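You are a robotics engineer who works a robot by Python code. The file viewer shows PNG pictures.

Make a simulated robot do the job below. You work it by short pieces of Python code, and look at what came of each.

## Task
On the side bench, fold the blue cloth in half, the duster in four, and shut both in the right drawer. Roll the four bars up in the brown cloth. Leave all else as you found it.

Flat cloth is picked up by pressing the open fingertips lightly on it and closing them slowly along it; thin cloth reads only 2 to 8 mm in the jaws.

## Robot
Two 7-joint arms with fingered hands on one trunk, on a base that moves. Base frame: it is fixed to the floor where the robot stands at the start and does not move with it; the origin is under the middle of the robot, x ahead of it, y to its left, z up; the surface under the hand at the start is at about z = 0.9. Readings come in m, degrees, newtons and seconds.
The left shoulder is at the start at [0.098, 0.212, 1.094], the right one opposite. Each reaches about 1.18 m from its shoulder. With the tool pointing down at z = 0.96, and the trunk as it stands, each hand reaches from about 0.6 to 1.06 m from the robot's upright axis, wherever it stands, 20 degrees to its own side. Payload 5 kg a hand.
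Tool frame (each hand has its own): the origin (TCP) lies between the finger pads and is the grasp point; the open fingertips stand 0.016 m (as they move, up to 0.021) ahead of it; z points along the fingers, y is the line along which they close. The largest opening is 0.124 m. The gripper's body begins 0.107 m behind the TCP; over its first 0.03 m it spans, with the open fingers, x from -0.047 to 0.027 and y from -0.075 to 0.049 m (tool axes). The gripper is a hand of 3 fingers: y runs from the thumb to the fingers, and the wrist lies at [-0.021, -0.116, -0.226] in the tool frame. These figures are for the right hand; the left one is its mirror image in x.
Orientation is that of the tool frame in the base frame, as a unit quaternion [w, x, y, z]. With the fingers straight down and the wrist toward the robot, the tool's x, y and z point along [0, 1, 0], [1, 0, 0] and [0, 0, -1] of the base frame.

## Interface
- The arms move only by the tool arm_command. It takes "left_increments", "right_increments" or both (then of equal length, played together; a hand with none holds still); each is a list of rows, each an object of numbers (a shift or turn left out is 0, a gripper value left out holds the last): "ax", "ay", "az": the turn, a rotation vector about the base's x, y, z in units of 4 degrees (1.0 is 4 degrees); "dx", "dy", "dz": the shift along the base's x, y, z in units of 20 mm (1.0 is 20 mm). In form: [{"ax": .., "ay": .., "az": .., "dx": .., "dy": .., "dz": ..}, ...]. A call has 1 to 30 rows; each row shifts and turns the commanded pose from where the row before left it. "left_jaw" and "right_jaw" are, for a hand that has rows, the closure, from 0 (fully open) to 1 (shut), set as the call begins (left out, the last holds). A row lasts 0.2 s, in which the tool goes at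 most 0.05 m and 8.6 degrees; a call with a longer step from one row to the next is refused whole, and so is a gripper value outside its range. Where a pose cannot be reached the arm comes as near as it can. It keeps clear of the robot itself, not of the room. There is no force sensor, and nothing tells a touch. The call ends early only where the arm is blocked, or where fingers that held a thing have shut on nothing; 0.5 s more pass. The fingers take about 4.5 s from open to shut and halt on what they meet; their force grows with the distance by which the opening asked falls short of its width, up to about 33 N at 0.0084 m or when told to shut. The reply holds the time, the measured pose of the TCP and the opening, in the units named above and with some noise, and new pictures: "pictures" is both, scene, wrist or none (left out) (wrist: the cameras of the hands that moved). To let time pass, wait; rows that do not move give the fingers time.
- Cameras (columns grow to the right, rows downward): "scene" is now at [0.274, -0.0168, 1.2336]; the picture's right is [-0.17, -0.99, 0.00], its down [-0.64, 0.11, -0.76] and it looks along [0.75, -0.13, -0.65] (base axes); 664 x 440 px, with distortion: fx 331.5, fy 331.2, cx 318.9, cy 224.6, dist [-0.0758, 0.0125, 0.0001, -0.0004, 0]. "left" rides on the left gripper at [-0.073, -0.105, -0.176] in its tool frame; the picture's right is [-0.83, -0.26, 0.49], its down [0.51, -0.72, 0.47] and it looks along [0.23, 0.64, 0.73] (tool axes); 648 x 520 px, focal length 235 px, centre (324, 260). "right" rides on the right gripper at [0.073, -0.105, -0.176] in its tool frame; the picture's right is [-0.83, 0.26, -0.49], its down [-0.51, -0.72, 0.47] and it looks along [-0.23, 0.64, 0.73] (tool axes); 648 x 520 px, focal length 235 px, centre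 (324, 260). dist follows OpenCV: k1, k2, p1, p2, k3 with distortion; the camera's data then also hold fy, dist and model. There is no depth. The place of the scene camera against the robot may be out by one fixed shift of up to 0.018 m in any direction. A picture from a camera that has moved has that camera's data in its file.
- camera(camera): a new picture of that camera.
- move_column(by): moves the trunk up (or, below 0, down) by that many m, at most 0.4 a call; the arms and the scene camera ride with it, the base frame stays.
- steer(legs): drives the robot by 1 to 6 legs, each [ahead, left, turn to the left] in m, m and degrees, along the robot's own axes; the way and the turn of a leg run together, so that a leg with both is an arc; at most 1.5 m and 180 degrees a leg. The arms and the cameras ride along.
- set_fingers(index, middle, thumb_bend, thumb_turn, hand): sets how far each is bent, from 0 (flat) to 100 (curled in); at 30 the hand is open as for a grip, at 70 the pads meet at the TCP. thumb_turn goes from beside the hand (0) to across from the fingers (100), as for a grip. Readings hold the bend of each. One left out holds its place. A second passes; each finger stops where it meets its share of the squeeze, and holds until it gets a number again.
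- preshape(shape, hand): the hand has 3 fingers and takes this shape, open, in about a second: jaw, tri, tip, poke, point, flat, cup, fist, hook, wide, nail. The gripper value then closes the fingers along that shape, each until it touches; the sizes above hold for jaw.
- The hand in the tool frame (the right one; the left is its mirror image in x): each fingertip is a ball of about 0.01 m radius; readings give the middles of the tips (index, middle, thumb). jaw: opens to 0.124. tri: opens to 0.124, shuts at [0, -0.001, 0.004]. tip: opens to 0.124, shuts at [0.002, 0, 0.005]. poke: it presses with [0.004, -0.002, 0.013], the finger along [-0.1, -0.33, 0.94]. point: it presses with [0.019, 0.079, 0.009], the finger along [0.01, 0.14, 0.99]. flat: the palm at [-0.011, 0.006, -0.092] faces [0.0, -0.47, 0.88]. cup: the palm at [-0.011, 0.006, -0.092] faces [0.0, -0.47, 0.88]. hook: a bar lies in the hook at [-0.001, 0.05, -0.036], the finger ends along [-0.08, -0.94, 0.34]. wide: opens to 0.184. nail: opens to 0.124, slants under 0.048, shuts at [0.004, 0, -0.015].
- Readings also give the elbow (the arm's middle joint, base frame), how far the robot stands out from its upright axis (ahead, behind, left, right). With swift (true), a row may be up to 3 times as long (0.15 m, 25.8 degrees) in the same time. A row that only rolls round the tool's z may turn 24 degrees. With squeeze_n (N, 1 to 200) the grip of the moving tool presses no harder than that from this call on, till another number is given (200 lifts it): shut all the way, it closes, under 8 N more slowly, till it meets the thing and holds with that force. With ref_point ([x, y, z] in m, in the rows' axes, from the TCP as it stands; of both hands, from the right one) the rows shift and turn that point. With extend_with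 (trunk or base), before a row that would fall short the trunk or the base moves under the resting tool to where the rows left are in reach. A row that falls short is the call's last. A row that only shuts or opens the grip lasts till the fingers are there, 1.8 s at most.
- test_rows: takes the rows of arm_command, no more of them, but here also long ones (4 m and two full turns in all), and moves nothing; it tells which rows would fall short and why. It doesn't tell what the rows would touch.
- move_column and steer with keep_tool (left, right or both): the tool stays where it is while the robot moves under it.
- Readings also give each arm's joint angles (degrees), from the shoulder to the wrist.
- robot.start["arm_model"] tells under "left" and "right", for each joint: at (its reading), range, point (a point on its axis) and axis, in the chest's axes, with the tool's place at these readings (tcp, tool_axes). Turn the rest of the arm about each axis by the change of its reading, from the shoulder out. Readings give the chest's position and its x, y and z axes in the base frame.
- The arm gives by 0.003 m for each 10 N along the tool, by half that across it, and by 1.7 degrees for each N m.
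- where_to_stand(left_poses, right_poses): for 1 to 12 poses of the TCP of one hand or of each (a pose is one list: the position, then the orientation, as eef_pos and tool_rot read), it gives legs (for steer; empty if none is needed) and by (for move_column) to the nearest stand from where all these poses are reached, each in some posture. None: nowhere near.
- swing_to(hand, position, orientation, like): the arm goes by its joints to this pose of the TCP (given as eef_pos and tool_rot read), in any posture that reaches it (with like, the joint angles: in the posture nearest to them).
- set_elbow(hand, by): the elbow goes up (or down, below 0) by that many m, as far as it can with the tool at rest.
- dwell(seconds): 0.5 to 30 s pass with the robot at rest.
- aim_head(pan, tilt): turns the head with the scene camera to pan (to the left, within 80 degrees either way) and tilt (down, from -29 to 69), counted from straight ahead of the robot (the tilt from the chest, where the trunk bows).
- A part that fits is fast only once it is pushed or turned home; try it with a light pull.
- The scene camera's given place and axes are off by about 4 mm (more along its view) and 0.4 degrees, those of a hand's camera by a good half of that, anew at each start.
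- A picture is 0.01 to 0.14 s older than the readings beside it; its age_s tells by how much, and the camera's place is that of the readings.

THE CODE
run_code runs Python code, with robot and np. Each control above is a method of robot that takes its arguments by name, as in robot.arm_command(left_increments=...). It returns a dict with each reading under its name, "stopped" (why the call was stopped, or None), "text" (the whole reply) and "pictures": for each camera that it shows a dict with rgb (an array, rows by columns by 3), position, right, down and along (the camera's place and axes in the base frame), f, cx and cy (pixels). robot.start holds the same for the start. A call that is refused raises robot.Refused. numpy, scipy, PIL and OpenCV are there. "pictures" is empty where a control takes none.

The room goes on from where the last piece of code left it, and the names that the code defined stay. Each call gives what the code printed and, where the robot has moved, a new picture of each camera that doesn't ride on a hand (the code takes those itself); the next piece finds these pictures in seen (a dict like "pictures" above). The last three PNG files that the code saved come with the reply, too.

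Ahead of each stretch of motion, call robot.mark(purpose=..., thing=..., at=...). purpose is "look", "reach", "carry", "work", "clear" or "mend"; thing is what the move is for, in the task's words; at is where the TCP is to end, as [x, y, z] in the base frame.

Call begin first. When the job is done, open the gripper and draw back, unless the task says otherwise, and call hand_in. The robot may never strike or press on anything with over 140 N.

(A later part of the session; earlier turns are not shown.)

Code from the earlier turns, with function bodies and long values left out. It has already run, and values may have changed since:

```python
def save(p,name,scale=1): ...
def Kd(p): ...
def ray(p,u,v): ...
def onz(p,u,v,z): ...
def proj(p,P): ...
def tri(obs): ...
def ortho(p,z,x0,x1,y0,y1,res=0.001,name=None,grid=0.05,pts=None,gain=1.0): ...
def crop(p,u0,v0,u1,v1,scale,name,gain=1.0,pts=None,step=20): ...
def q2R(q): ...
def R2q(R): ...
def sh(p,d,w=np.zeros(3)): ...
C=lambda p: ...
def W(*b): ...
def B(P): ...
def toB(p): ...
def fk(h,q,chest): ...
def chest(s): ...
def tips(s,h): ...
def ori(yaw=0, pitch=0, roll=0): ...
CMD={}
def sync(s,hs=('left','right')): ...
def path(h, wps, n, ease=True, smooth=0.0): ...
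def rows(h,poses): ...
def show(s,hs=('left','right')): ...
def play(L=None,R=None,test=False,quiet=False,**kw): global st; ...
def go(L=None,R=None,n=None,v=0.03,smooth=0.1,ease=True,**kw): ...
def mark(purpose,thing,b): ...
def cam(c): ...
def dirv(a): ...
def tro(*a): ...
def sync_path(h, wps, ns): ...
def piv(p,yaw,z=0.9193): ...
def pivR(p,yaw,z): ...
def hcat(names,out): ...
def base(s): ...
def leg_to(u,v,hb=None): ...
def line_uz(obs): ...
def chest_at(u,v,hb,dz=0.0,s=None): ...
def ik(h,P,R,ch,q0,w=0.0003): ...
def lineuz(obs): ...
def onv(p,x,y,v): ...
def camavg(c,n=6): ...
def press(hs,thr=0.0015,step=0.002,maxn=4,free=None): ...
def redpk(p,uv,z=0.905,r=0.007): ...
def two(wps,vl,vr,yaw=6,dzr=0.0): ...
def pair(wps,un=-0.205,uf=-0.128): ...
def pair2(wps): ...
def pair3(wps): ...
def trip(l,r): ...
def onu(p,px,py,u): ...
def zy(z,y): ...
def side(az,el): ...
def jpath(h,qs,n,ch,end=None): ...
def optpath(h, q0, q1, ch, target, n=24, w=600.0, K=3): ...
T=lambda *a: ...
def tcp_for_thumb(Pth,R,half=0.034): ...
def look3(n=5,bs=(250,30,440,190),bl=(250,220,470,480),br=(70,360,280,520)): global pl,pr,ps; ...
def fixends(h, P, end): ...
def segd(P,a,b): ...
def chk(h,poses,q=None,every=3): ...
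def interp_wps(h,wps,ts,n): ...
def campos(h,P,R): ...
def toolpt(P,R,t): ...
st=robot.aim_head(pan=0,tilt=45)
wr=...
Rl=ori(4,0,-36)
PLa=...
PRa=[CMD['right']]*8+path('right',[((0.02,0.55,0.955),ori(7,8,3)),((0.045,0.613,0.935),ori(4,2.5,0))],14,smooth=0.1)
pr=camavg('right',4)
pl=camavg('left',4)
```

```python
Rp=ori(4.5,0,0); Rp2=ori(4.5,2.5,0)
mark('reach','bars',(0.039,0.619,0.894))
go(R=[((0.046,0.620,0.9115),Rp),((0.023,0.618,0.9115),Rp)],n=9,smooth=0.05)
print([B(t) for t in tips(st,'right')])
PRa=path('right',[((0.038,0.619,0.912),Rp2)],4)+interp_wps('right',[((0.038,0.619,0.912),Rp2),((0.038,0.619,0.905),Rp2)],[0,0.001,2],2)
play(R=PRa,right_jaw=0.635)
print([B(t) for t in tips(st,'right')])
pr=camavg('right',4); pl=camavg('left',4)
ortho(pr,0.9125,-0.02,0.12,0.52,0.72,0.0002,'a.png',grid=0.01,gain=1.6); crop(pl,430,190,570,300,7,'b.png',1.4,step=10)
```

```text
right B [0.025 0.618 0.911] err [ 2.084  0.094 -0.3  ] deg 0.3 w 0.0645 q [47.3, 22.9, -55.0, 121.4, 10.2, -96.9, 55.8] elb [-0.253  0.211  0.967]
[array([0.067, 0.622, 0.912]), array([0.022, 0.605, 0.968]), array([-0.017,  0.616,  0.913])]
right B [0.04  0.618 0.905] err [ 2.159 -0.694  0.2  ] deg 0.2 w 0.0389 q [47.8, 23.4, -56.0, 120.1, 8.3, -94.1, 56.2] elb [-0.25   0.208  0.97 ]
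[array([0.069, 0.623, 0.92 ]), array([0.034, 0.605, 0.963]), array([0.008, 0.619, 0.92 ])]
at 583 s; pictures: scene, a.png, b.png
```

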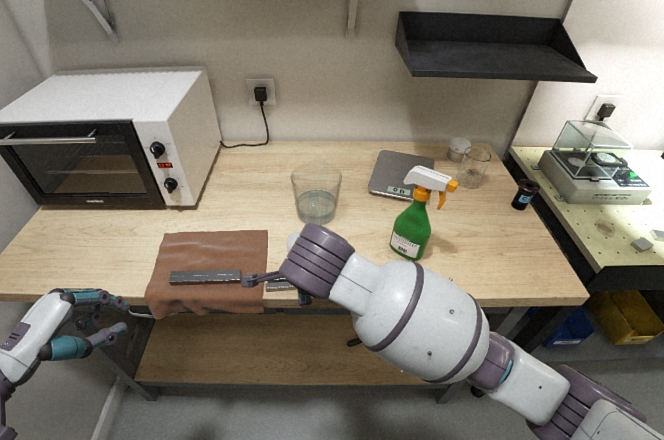

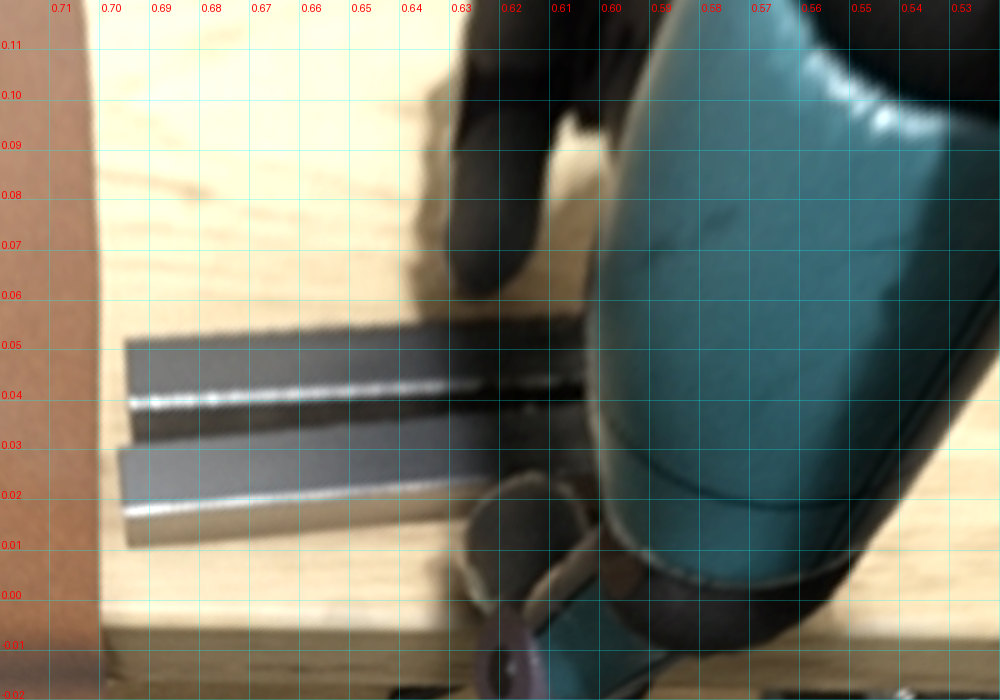

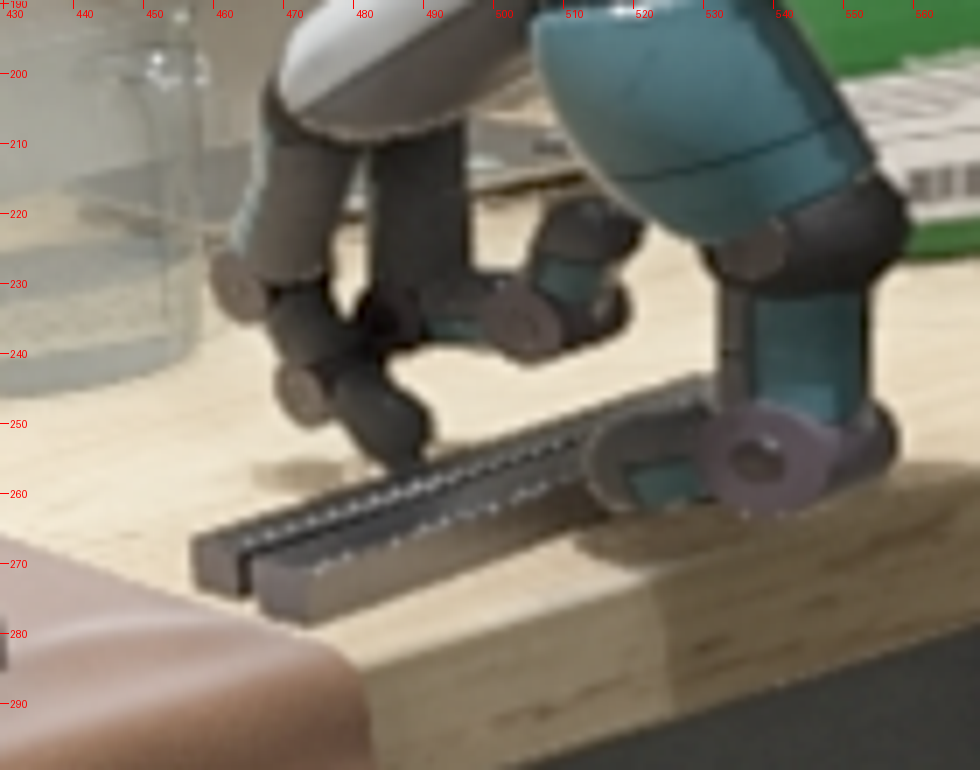

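```python
go(R=[((0.0395,0.6195,0.8925),Rp2)],n=4)
press(['right'],free={'right':0.0},thr=0.0015,step=0.0015,maxn=3)
mark('work','bars',B(CMD['right'][0]))
play(R=[CMD['right']]*8,right_jaw=1.0,squeeze_n=16)
print([B(t) for t in tips(st,'right')])
mark('carry','bars',(0.048,0.827,0.91))
go(R=[((0.042,0.622,0.915),Rp2)],n=5)
print([B(t) for t in tips(st,'right')])
pr=camavg('right',5); pl=camavg('left',4)
ortho(pr,0.9335,-0.02,0.12,0.58,0.78,0.0002,'a.png',grid=0.01,gain=1.6); crop(pl,430,190,570,300,7,'b.png',1.4,step=10)
```

```text
right B [0.041 0.618 0.895] err [ 1.974 -1.175  2.3  ] deg 0.2 w 0.0454 q [47.2, 23.4, -56.2, 119.1, 7.9, -92.9, 56.2] elb [-0.254  0.207  0.967]
STOPPED: stopped in row 5 (right hand): the held thing left the tool; the commanded pose is now the measured one
right B [0.042 0.618 0.894] err [ 2.993 -1.205  1.5  ] deg 0.2 w 0.0249 q [47.2, 23.4, -56.2, 119.1, 7.7, -92.9, 56.2] elb [-0.254  0.207  0.967]
[array([0.064, 0.625, 0.91 ]), array([0.037, 0.605, 0.966]), array([0.021, 0.619, 0.91 ])]
right B [0.042 0.622 0.914] err [-0.106 -0.156 -1.2  ] deg 0.1 w 0.0235 q [48.2, 22.6, -55.5, 120.2, 8.4, -95.1, 55.7] elb [-0.246  0.214  0.97 ]
[array([0.061, 0.628, 0.929]), array([0.036, 0.608, 0.985]), array([0.019, 0.623, 0.929])]
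at 589 s; pictures: scene, a.png, b.png
```

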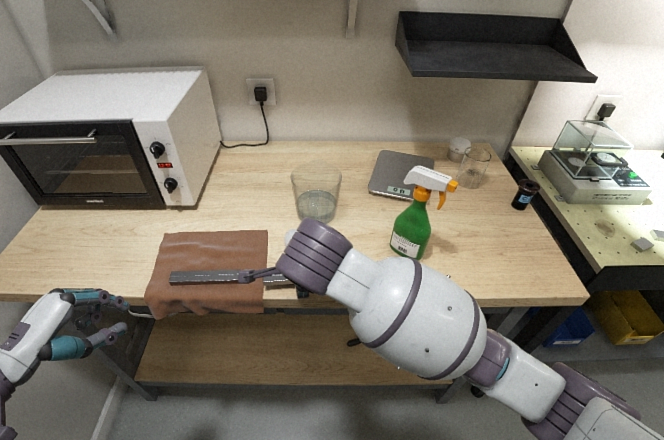

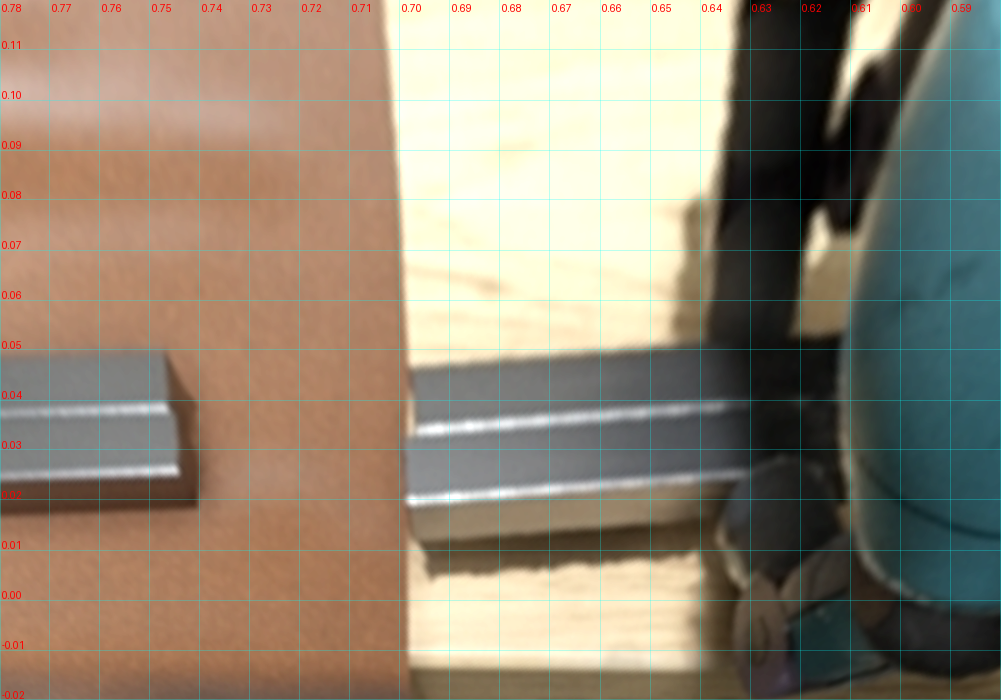

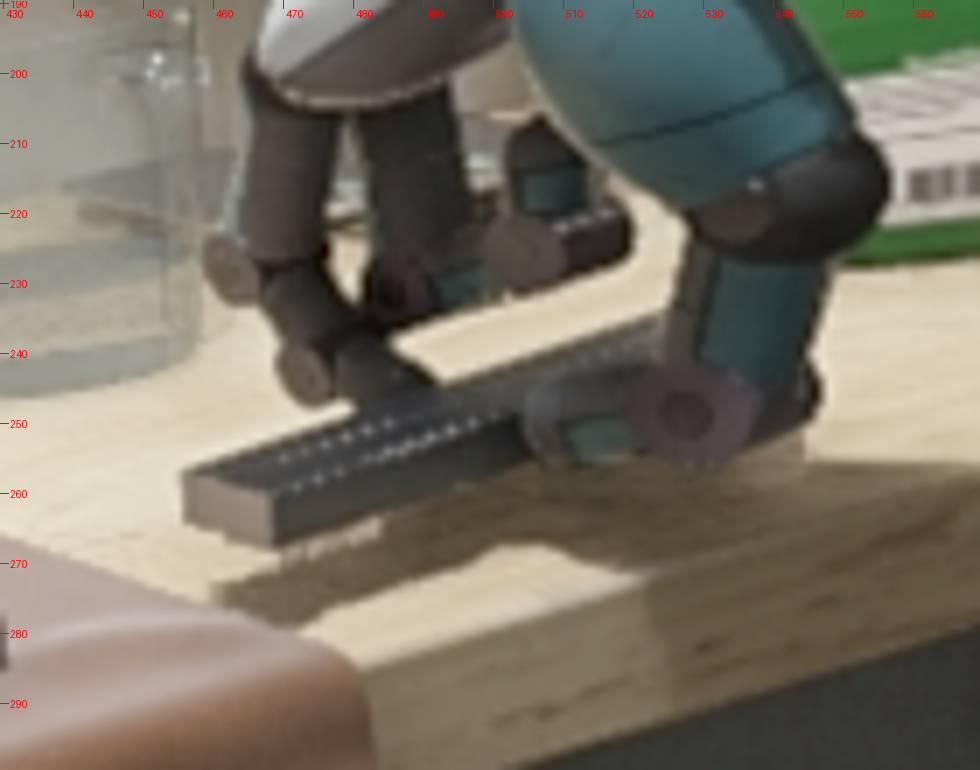

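```python
ortho(pr,0.9145,0.0,0.10,0.73,0.93,0.0002,'a.png',grid=0.01,gain=1.6)
Rq=ori(2,2.5,0)
wr=[((0.046,0.68,0.924),ori(3.5,2.5,0)),((0.0505,0.80,0.923),Rq),((0.0505,0.827,0.915),Rq)]
go(R=wr,n=16,test=True)
go(R=wr,n=16)
print([B(t) for t in tips(st,'right')])
pr=camavg('right',5); pl=camavg('left',4)
crop(pr,220,220,360,340,7,'c.png',1.8,step=10); crop(pl,310,220,470,340,6,'b.png',1.4,step=10)
```

```text
every row is in reach
right fingertips at the last pose, as now bent (base frame): [[0.652, 0.371, 0.931], [0.623, 0.357, 0.986], [0.609, 0.375, 0.931]]
right B [0.05  0.827 0.913] err [-0.035  0.032 -2.   ] deg 0.2 w 0.0234 q [53.9, -0.4, -64.0, 100.4, -0.4, -99.0, 62.0] elb [-0.197  0.406  0.976]
[array([0.07 , 0.833, 0.929]), array([0.044, 0.814, 0.984]), array([0.027, 0.828, 0.93 ])]
at 595 s; pictures: scene, a.png, c.png, b.png
```

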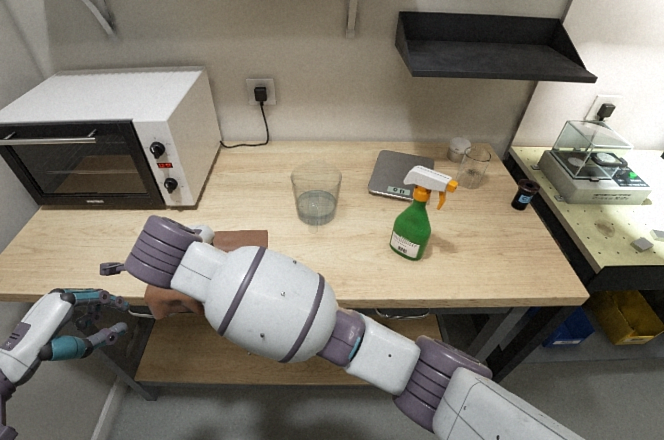

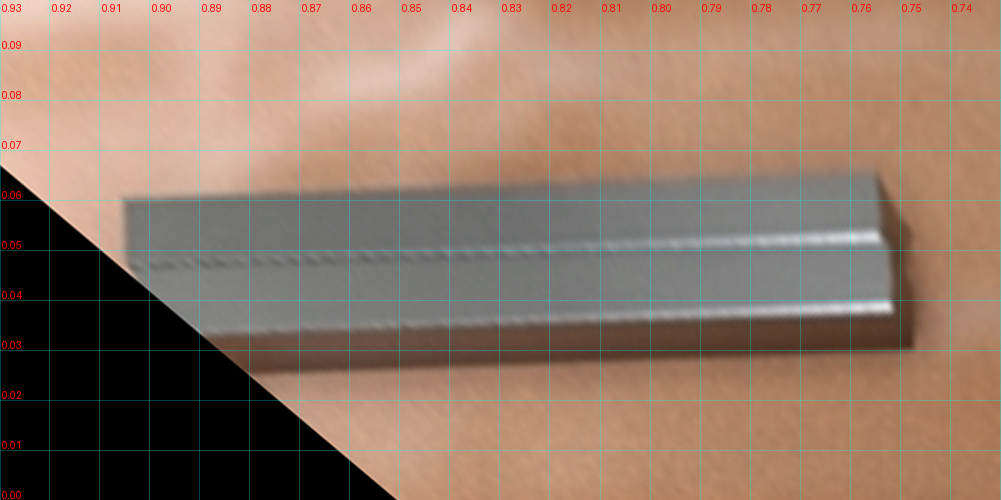

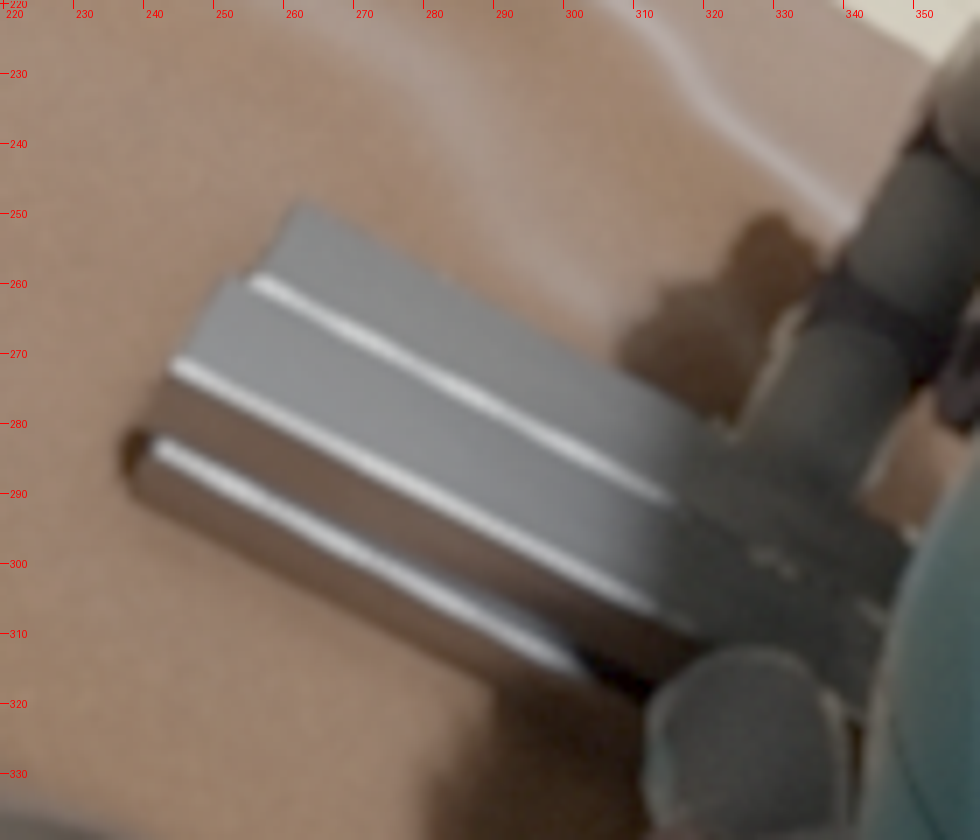

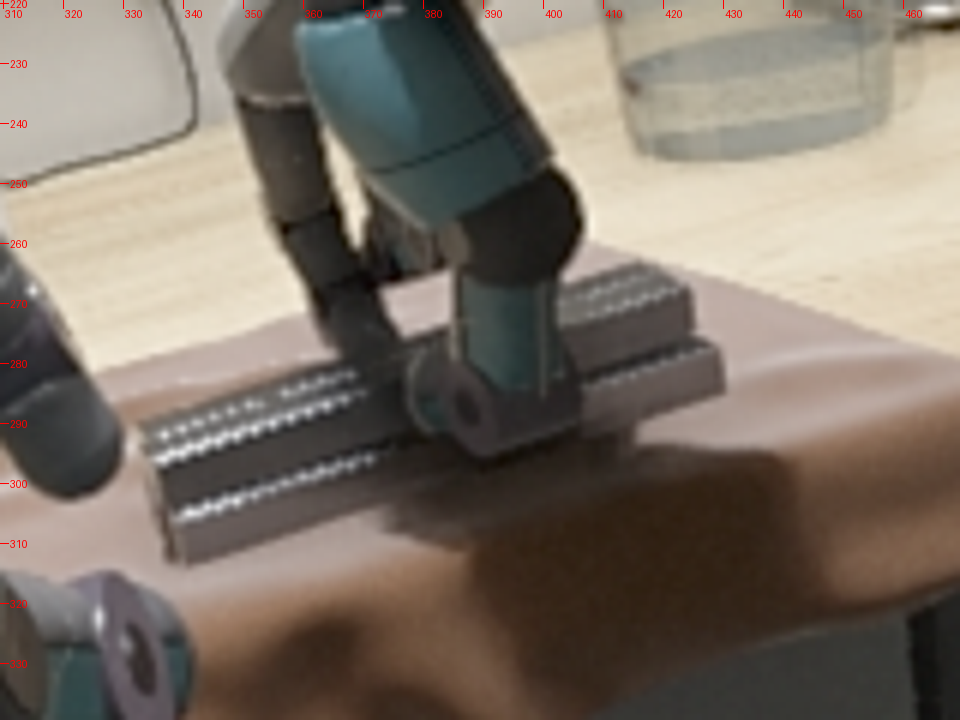

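```python
print('upper near edge',onz(pr,244.5,271.5,0.932),onz(pr,312,306,0.932))
print('lower near edge',onz(pr,241.5,283,0.9145),onz(pr,301,315,0.9145))
print('upper near-left',T((pr,244.2,271.3),(pl,335.5,296)),'lower near-left',T((pr,241.3,283),(pl,338.5,305.5)))
print('left cam right ends',onz(pl,424,268.5,0.932),onz(pl,429,277.5,0.9145))
```

```text
upper near edge [0.03  0.904 0.932] [0.034 0.846 0.932]
lower near edge [0.031 0.901 0.914] [0.032 0.847 0.914]
upper near-left (array([0.033, 0.902, 0.926]), [0.0023, 0.0023]) lower near-left (array([0.033, 0.9  , 0.91 ]), [0.0015, 0.0015])
left cam right ends [0.027 0.761 0.932] [0.03  0.753 0.914]
at 595 s; pictures: none, as the robot has not moved
```

```python
Rq=ori(0.6,2.5,0)
go(R=[((0.0495,0.8255,0.912),Rq),((0.0495,0.8255,0.9075),Rq)],n=5)
mark('clear','bars',(-0.02,0.72,0.98))
play(R=[CMD['right']]*4,right_jaw=0.68)
go(R=[((0.0495,0.8255,0.945),Rq),((-0.03,0.72,0.98),ori(5,22,12))],n=11)
pr=camavg('right',5); pl=camavg('left',4); ps=camavg('scene',4)
ortho(pr,0.927,-0.08,0.2,0.68,0.98,0.0003,'a.png',grid=0.02,gain=1.6); crop(pl,290,220,510,400,4.5,'b.png',1.4,step=10); save(pr,'c.png',1.5)
```

```text
right B [0.049 0.826 0.91 ] err [-0.381  0.494  2.2  ] deg 0.2 w 0.0241 q [53.4, -0.7, -63.9, 100.0, -1.5, -99.7, 63.2] elb [-0.201  0.408  0.974]
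right B [0.049 0.826 0.907] err [-0.215  0.116 -0.   ] deg 0.2 w 0.0407 q [53.3, -0.7, -64.0, 99.9, -1.6, -99.6, 63.2] elb [-0.202  0.408  0.973]
right B [-0.031  0.72   0.98 ] err [-1.185 -0.455  0.   ] deg 0.1 w 0.0407 q [45.7, 20.0, -67.1, 131.4, -13.2, -88.8, 68.5] elb [-0.264  0.237  0.949]
at 602 s; pictures: scene, a.png, b.png, c.png
```

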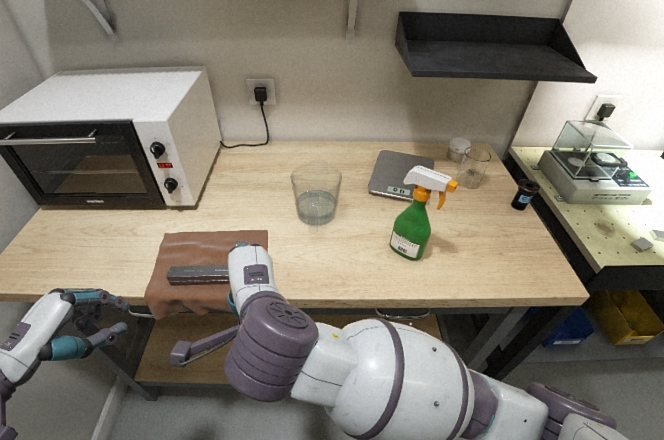

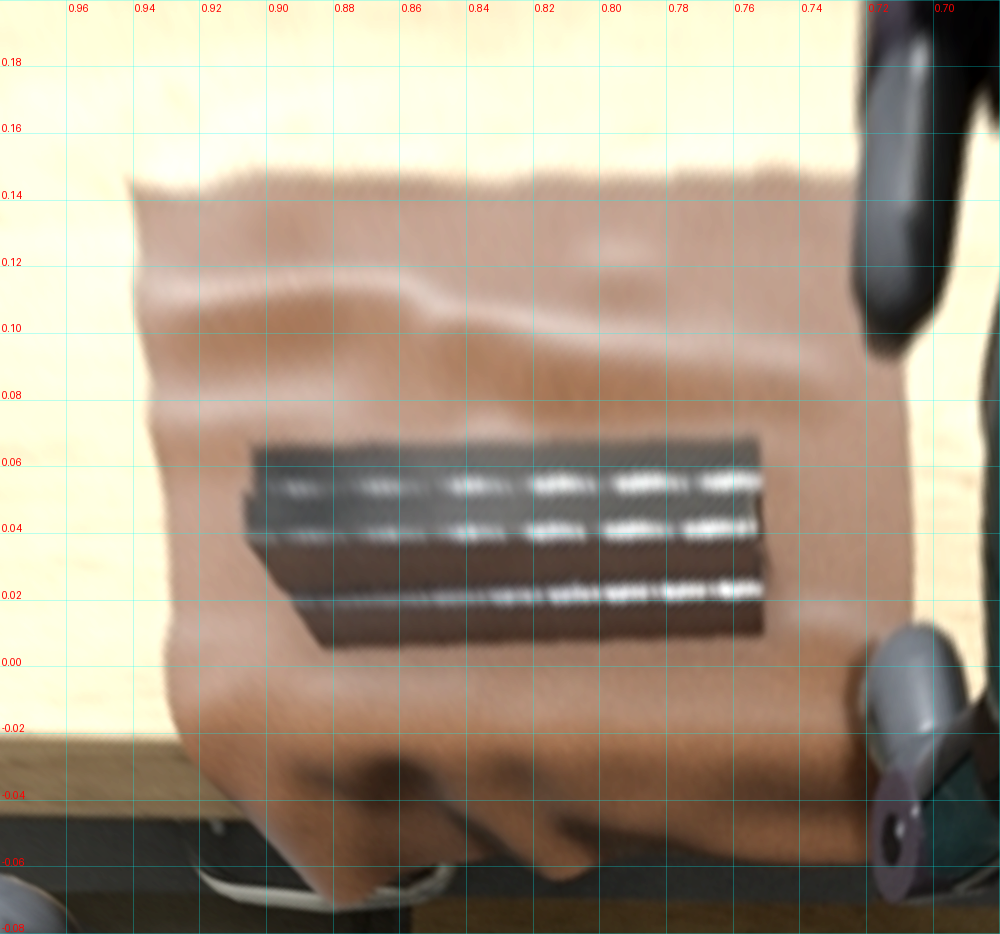

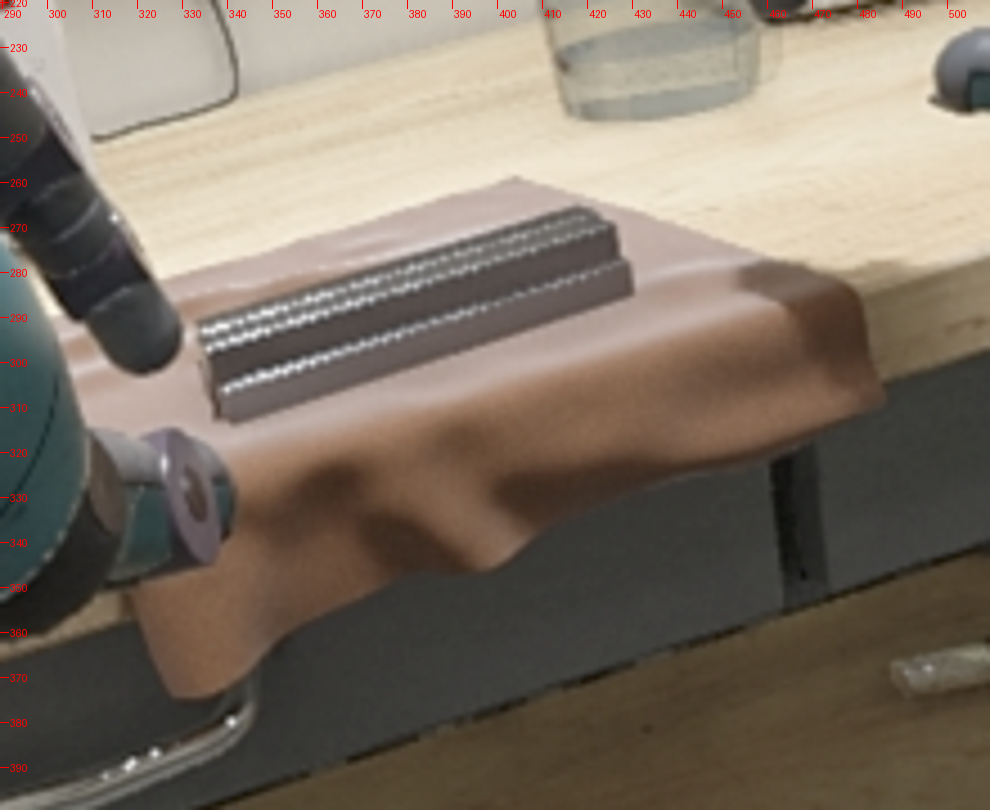

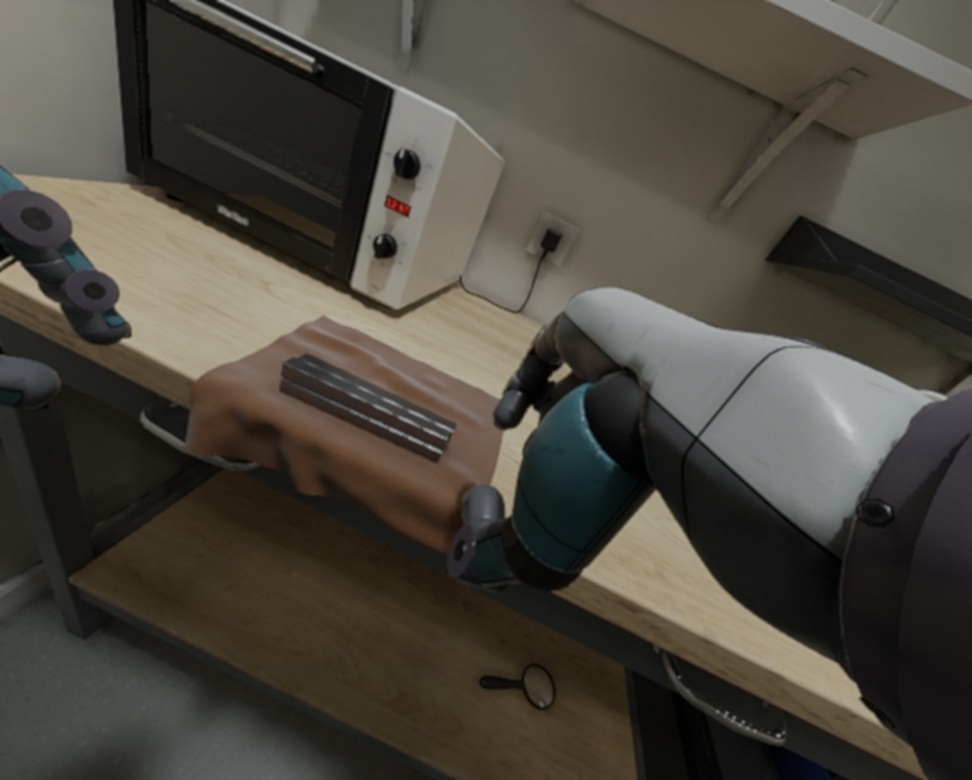

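```python
pr=camavg('right',8); pl=camavg('left',8); ps=camavg('scene',8)
crop(pr,110,225,340,385,4.4,'a.png',2.2,step=10); crop(pl,300,260,500,400,5,'b.png',1.6,step=10); crop(ps,130,260,260,335,7.5,'c.png',1.6,step=10)
print(pr['position'],pl['position'],ps['position'])
```

```text
[-0.2    0.74   1.115] [-0.286  0.94   1.062] [-0.365  0.582  1.477]
at 602 s; pictures: a.png, b.png, c.png
```

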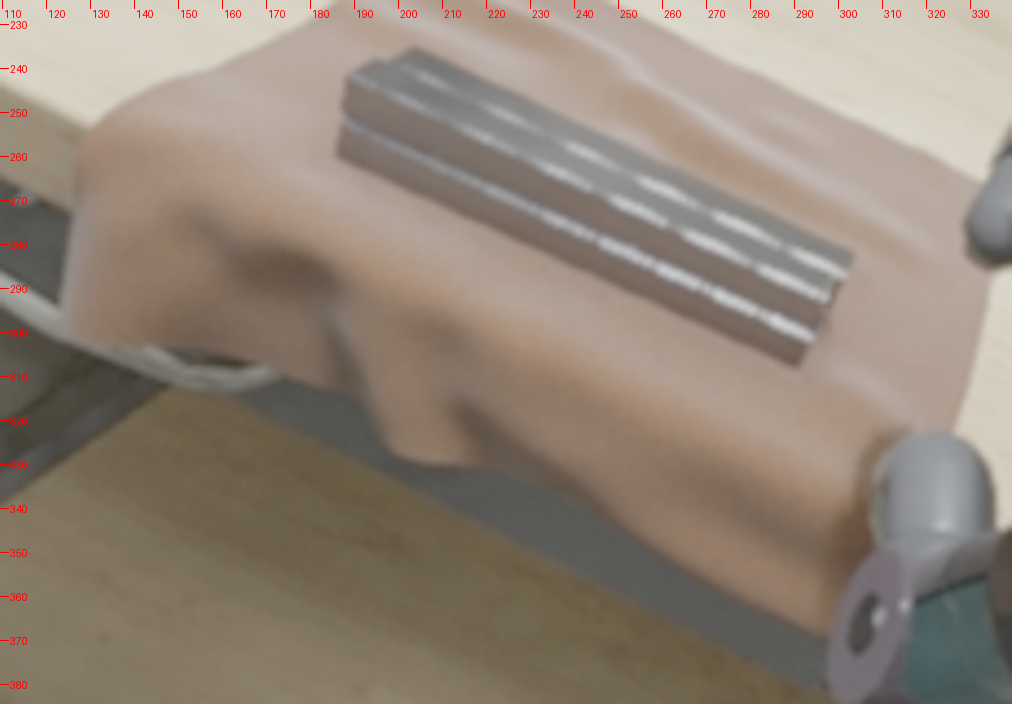

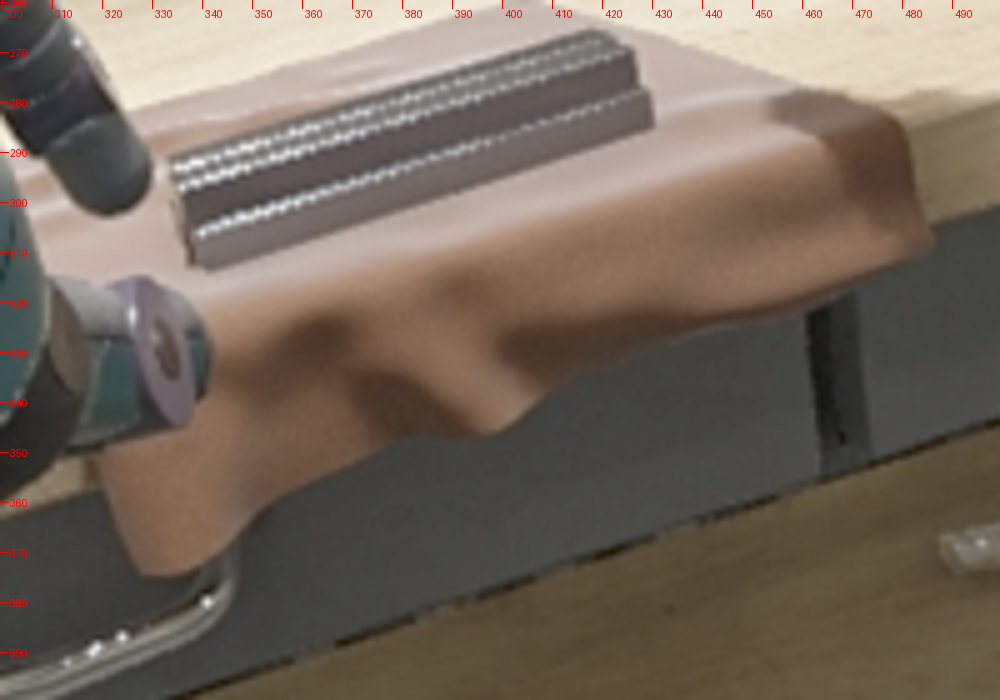

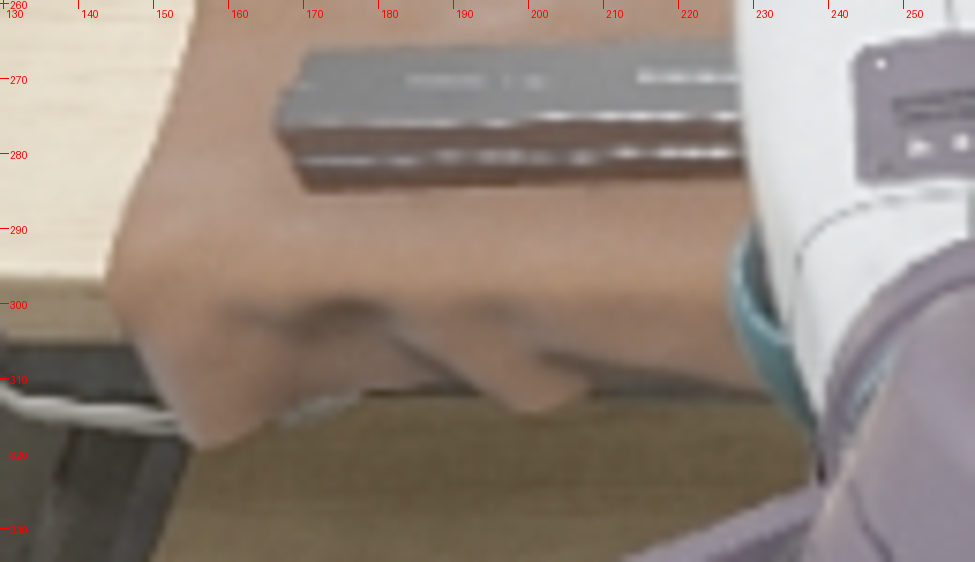

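```python
print('left bulge',T((pr,130,303),(pl,331,375)),T((pl,331,375),(ps,157.5,319.5)))
print('mid bulge',T((pr,203,330),(pl,396,346.5)),T((pl,396,346.5),(ps,201,314.5)))
print('bench edge by left edge of cloth',T((pr,127.5,258),(ps,144,297)))
print('bar near-left bottom',T((pr,186,260),(pl,341,313.5)),T((pl,341,313.5),(ps,171,285)))
def epi(pa,qa,pb,us):
    for u in us:
        P=onu(pa,*qa,u); print('  ',qa,P,proj(pb,P))
epi(pl,(486,307),pr,(-0.01,-0.02,-0.03))
epi(pl,(460,320),pr,(-0.005,-0.015,-0.025))
epi(pl,(430,327),pr,(0.0,-0.01,-0.02))
epi(pl,(360,355),pr,(0.0,-0.01,-0.02))
epi(pr,(123,294),pl,(0.0,-0.01,-0.02))
print('edge lower (left cam)',onu(pl,495,303,0.0),onu(pl,495,283,0.0))
```

```text
left bulge (array([-0.013,  0.936,  0.838]), [0.0018, 0.0018]) (array([-0.013,  0.933,  0.833]), [0.0035, 0.0035])
mid bulge (array([-0.009,  0.839,  0.847]), [0.0017, 0.0017]) (array([-0.005,  0.835,  0.841]), [0.0015, 0.0015])
bench edge by left edge of cloth (array([-0.015,  0.932,  0.915]), [0.0034, 0.0034])
bar near-left bottom (array([0.029, 0.9  , 0.901]), [0.0036, 0.0036]) (array([0.034, 0.896, 0.894]), [0.0016, 0.0016])
   (486, 307) [-0.01   0.695  0.864] [310.692 374.264]
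   (486, 307) [-0.02   0.704  0.872] [303.796 374.75 ]
   (486, 307) [-0.03   0.713  0.879] [296.258 375.281]
   (460, 320) [-0.005  0.734  0.853] [280.592 362.667]
   (460, 320) [-0.015  0.741  0.86 ] [273.864 363.054]
   (460, 320) [-0.025  0.748  0.868] [266.525 363.476]
   (430, 327) [0.    0.778 0.853] [250.46  344.258]
   (430, 327) [-0.01   0.784  0.86 ] [243.772 344.52 ]
   (430, 327) [-0.02   0.79   0.867] [236.488 344.804]
   (360, 355) [0.    0.889 0.842] [172.238 312.15 ]
   (360, 355) [-0.01  0.89  0.85] [165.191 312.213]
   (360, 355) [-0.02   0.892  0.858] [157.517 312.282]
   (123, 294) [0.    0.96  0.832] [313.149 376.194]
   (123, 294) [-0.01   0.949  0.846] [319.498 370.153]
   (123, 294) [-0.02   0.938  0.86 ] [326.341 363.642]
edge lower (left cam) [0.    0.671 0.859] [0.    0.669 0.891]
at 602 s; pictures: none, as the robot has not moved
```

```python
Rd=ori(88,1.2,0)
wr=[((0.06,0.78,0.985),ori(45,10,5)),((0.162,0.826,0.945),Rd),((0.162,0.826,0.922),Rd)]
PRa=path('right',wr,20,smooth=0.1); chk('right',PRa,every=4); play(R=PRa,test=True)
```

```text
r [-0.001  0.739  0.982] [ 52.  21. -65. 127.   2. -81.  60.] 0.0 elb [-0.224  0.227  0.982] wr [-0.154  0.63   1.153] bottle 0.298
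r [0.043 0.769 0.984] [ 62.  21. -65. 116.  27. -70.  42.] 0.0 elb [-0.165  0.229  1.037] wr [-0.057  0.636  1.176] bottle 0.222
r [0.095 0.796 0.971] [ 71.  18. -68. 100.  52. -60.  13.] 0.0 elb [-0.116  0.255  1.089] wr [0.051 0.656 1.179] bottle 0.162
r [0.142 0.817 0.953] [ 76.  11. -68.  82.  72. -61. -19.] 0.0 elb [-0.087  0.311  1.118] wr [0.141 0.687 1.171] bottle 0.143
r [0.162 0.826 0.922] [ 77.   7. -69.  72.  78. -63. -34.] 0.0 elb [-0.082  0.348  1.12 ] wr [0.179 0.705 1.145] bottle 0.148
every row is in reach
right fingertips at the last pose, as now bent (base frame): [[0.742, 0.379, 0.938], [0.752, 0.342, 0.979], [0.731, 0.319, 0.938]]
at 602 s; pictures: scene
```

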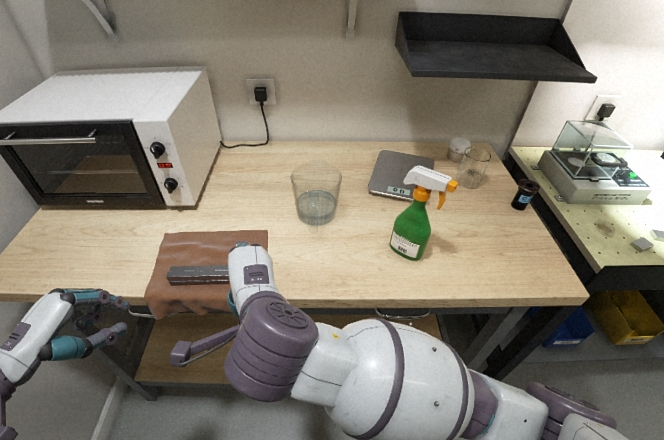

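```python
mark('reach','brown cloth',(0.162,0.826,0.916))
st=robot.preshape(shape='jaw',hand='right')
play(R=PRa+path('right',[((0.162,0.826,0.916),Rd)],1)*2,right_jaw=0.08)
press(['right'],free={'right':0.0},thr=0.0025,step=0.002,maxn=3)
print([B(t) for t in tips(st,'right')])
pl=camavg('left',4); pr=camavg('right',4)
crop(pl,250,180,510,400,3.8,'b.png',1.4,step=20); save(pr,'a.png',1.5)
```

```text
right B [0.161 0.826 0.916] err [-0.629  0.076  0.1  ] deg 0.3 w 0.1134 q [77.4, 6.9, -71.0, 71.0, 79.7, -61.5, -34.6] elb [-0.08   0.346  1.126]
right B [0.162 0.826 0.914] err [-0.448  0.208  0.4  ] deg 0.3 w 0.1134 q [77.3, 6.9, -71.0, 70.9, 79.6, -61.4, -34.6] elb [-0.08   0.347  1.126]
right B [0.161 0.826 0.914] err [-0.761  0.257  1.9  ] deg 0.3 w 0.1128 q [77.4, 6.8, -71.1, 70.8, 79.5, -61.5, -34.6] elb [-0.08   0.348  1.126]
right B [0.161 0.826 0.914] err [-0.893  0.438  3.7  ] deg 0.4 w 0.1124 q [77.4, 6.7, -71.2, 70.7, 79.3, -61.5, -34.4] elb [-0.08   0.348  1.126]
[array([0.156, 0.893, 0.91 ]), array([0.179, 0.893, 0.911]), array([0.159, 0.757, 0.909])]
at 610 s; pictures: scene, b.png, a.png
```

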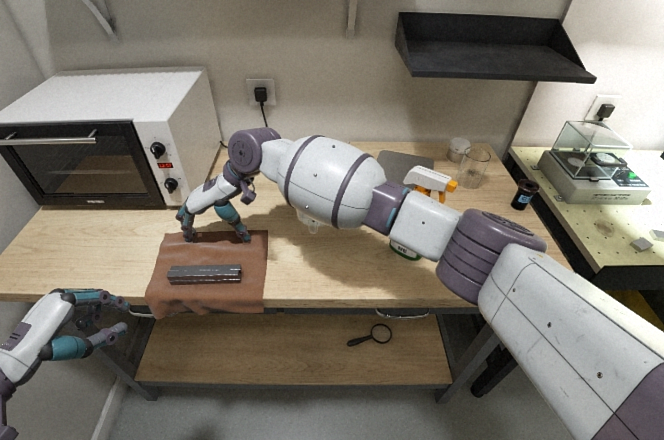

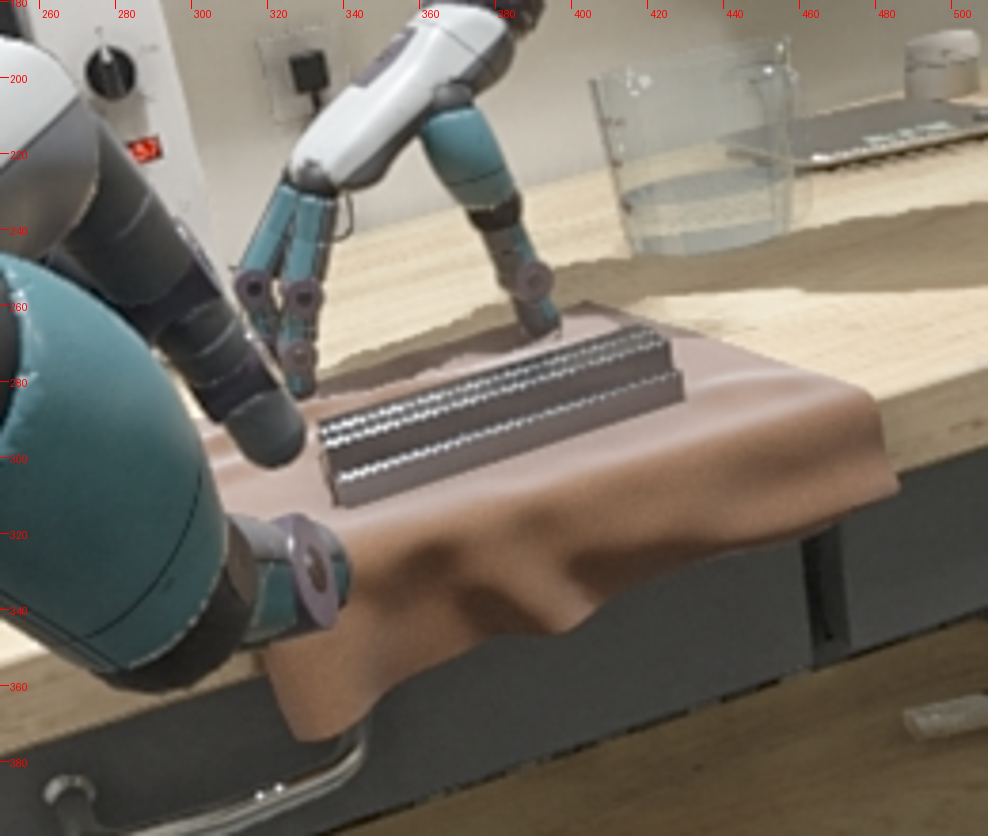

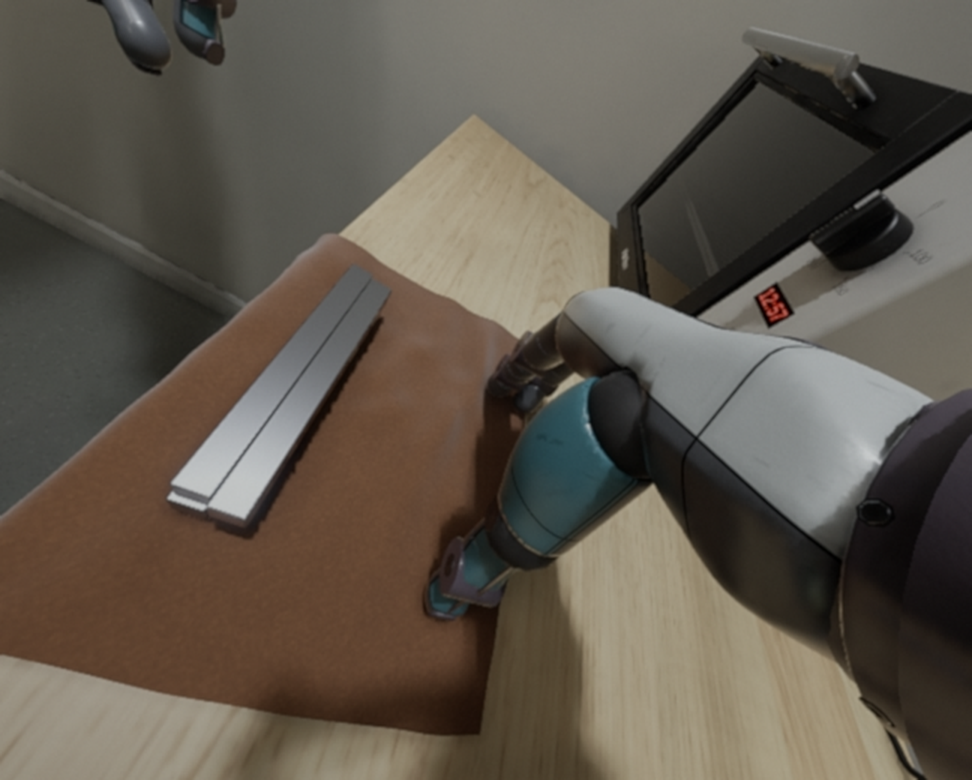

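```python
mark('work','brown cloth',(0.19,0.826,0.91))
z0=B(CMD['right'][0])[2]
go(R=[((0.190,0.826,z0),ori(84.5,1.2,0))],n=9)
pl=camavg('left',5); pr=camavg('right',5); ps=camavg('scene',5)
crop(pl,250,180,510,400,3.8,'b.png',1.4,step=20); ortho(pr,0.902,-0.08,0.26,0.66,1.0,0.00035,'a.png',grid=0.02,gain=1.6)
ortho(ps,0.902,-0.08,0.26,0.66,1.0,0.00035,'c.png',grid=0.02,gain=1.2)
```

```text
right B [0.188 0.827 0.913] err [-2.277  0.772  3.1  ] deg 0.6 w 0.1109 q [78.7, 5.5, -71.3, 66.8, 79.1, -60.1, -33.2] elb [-0.075  0.358  1.134]
at 612 s; pictures: scene, b.png, a.png, c.png
```

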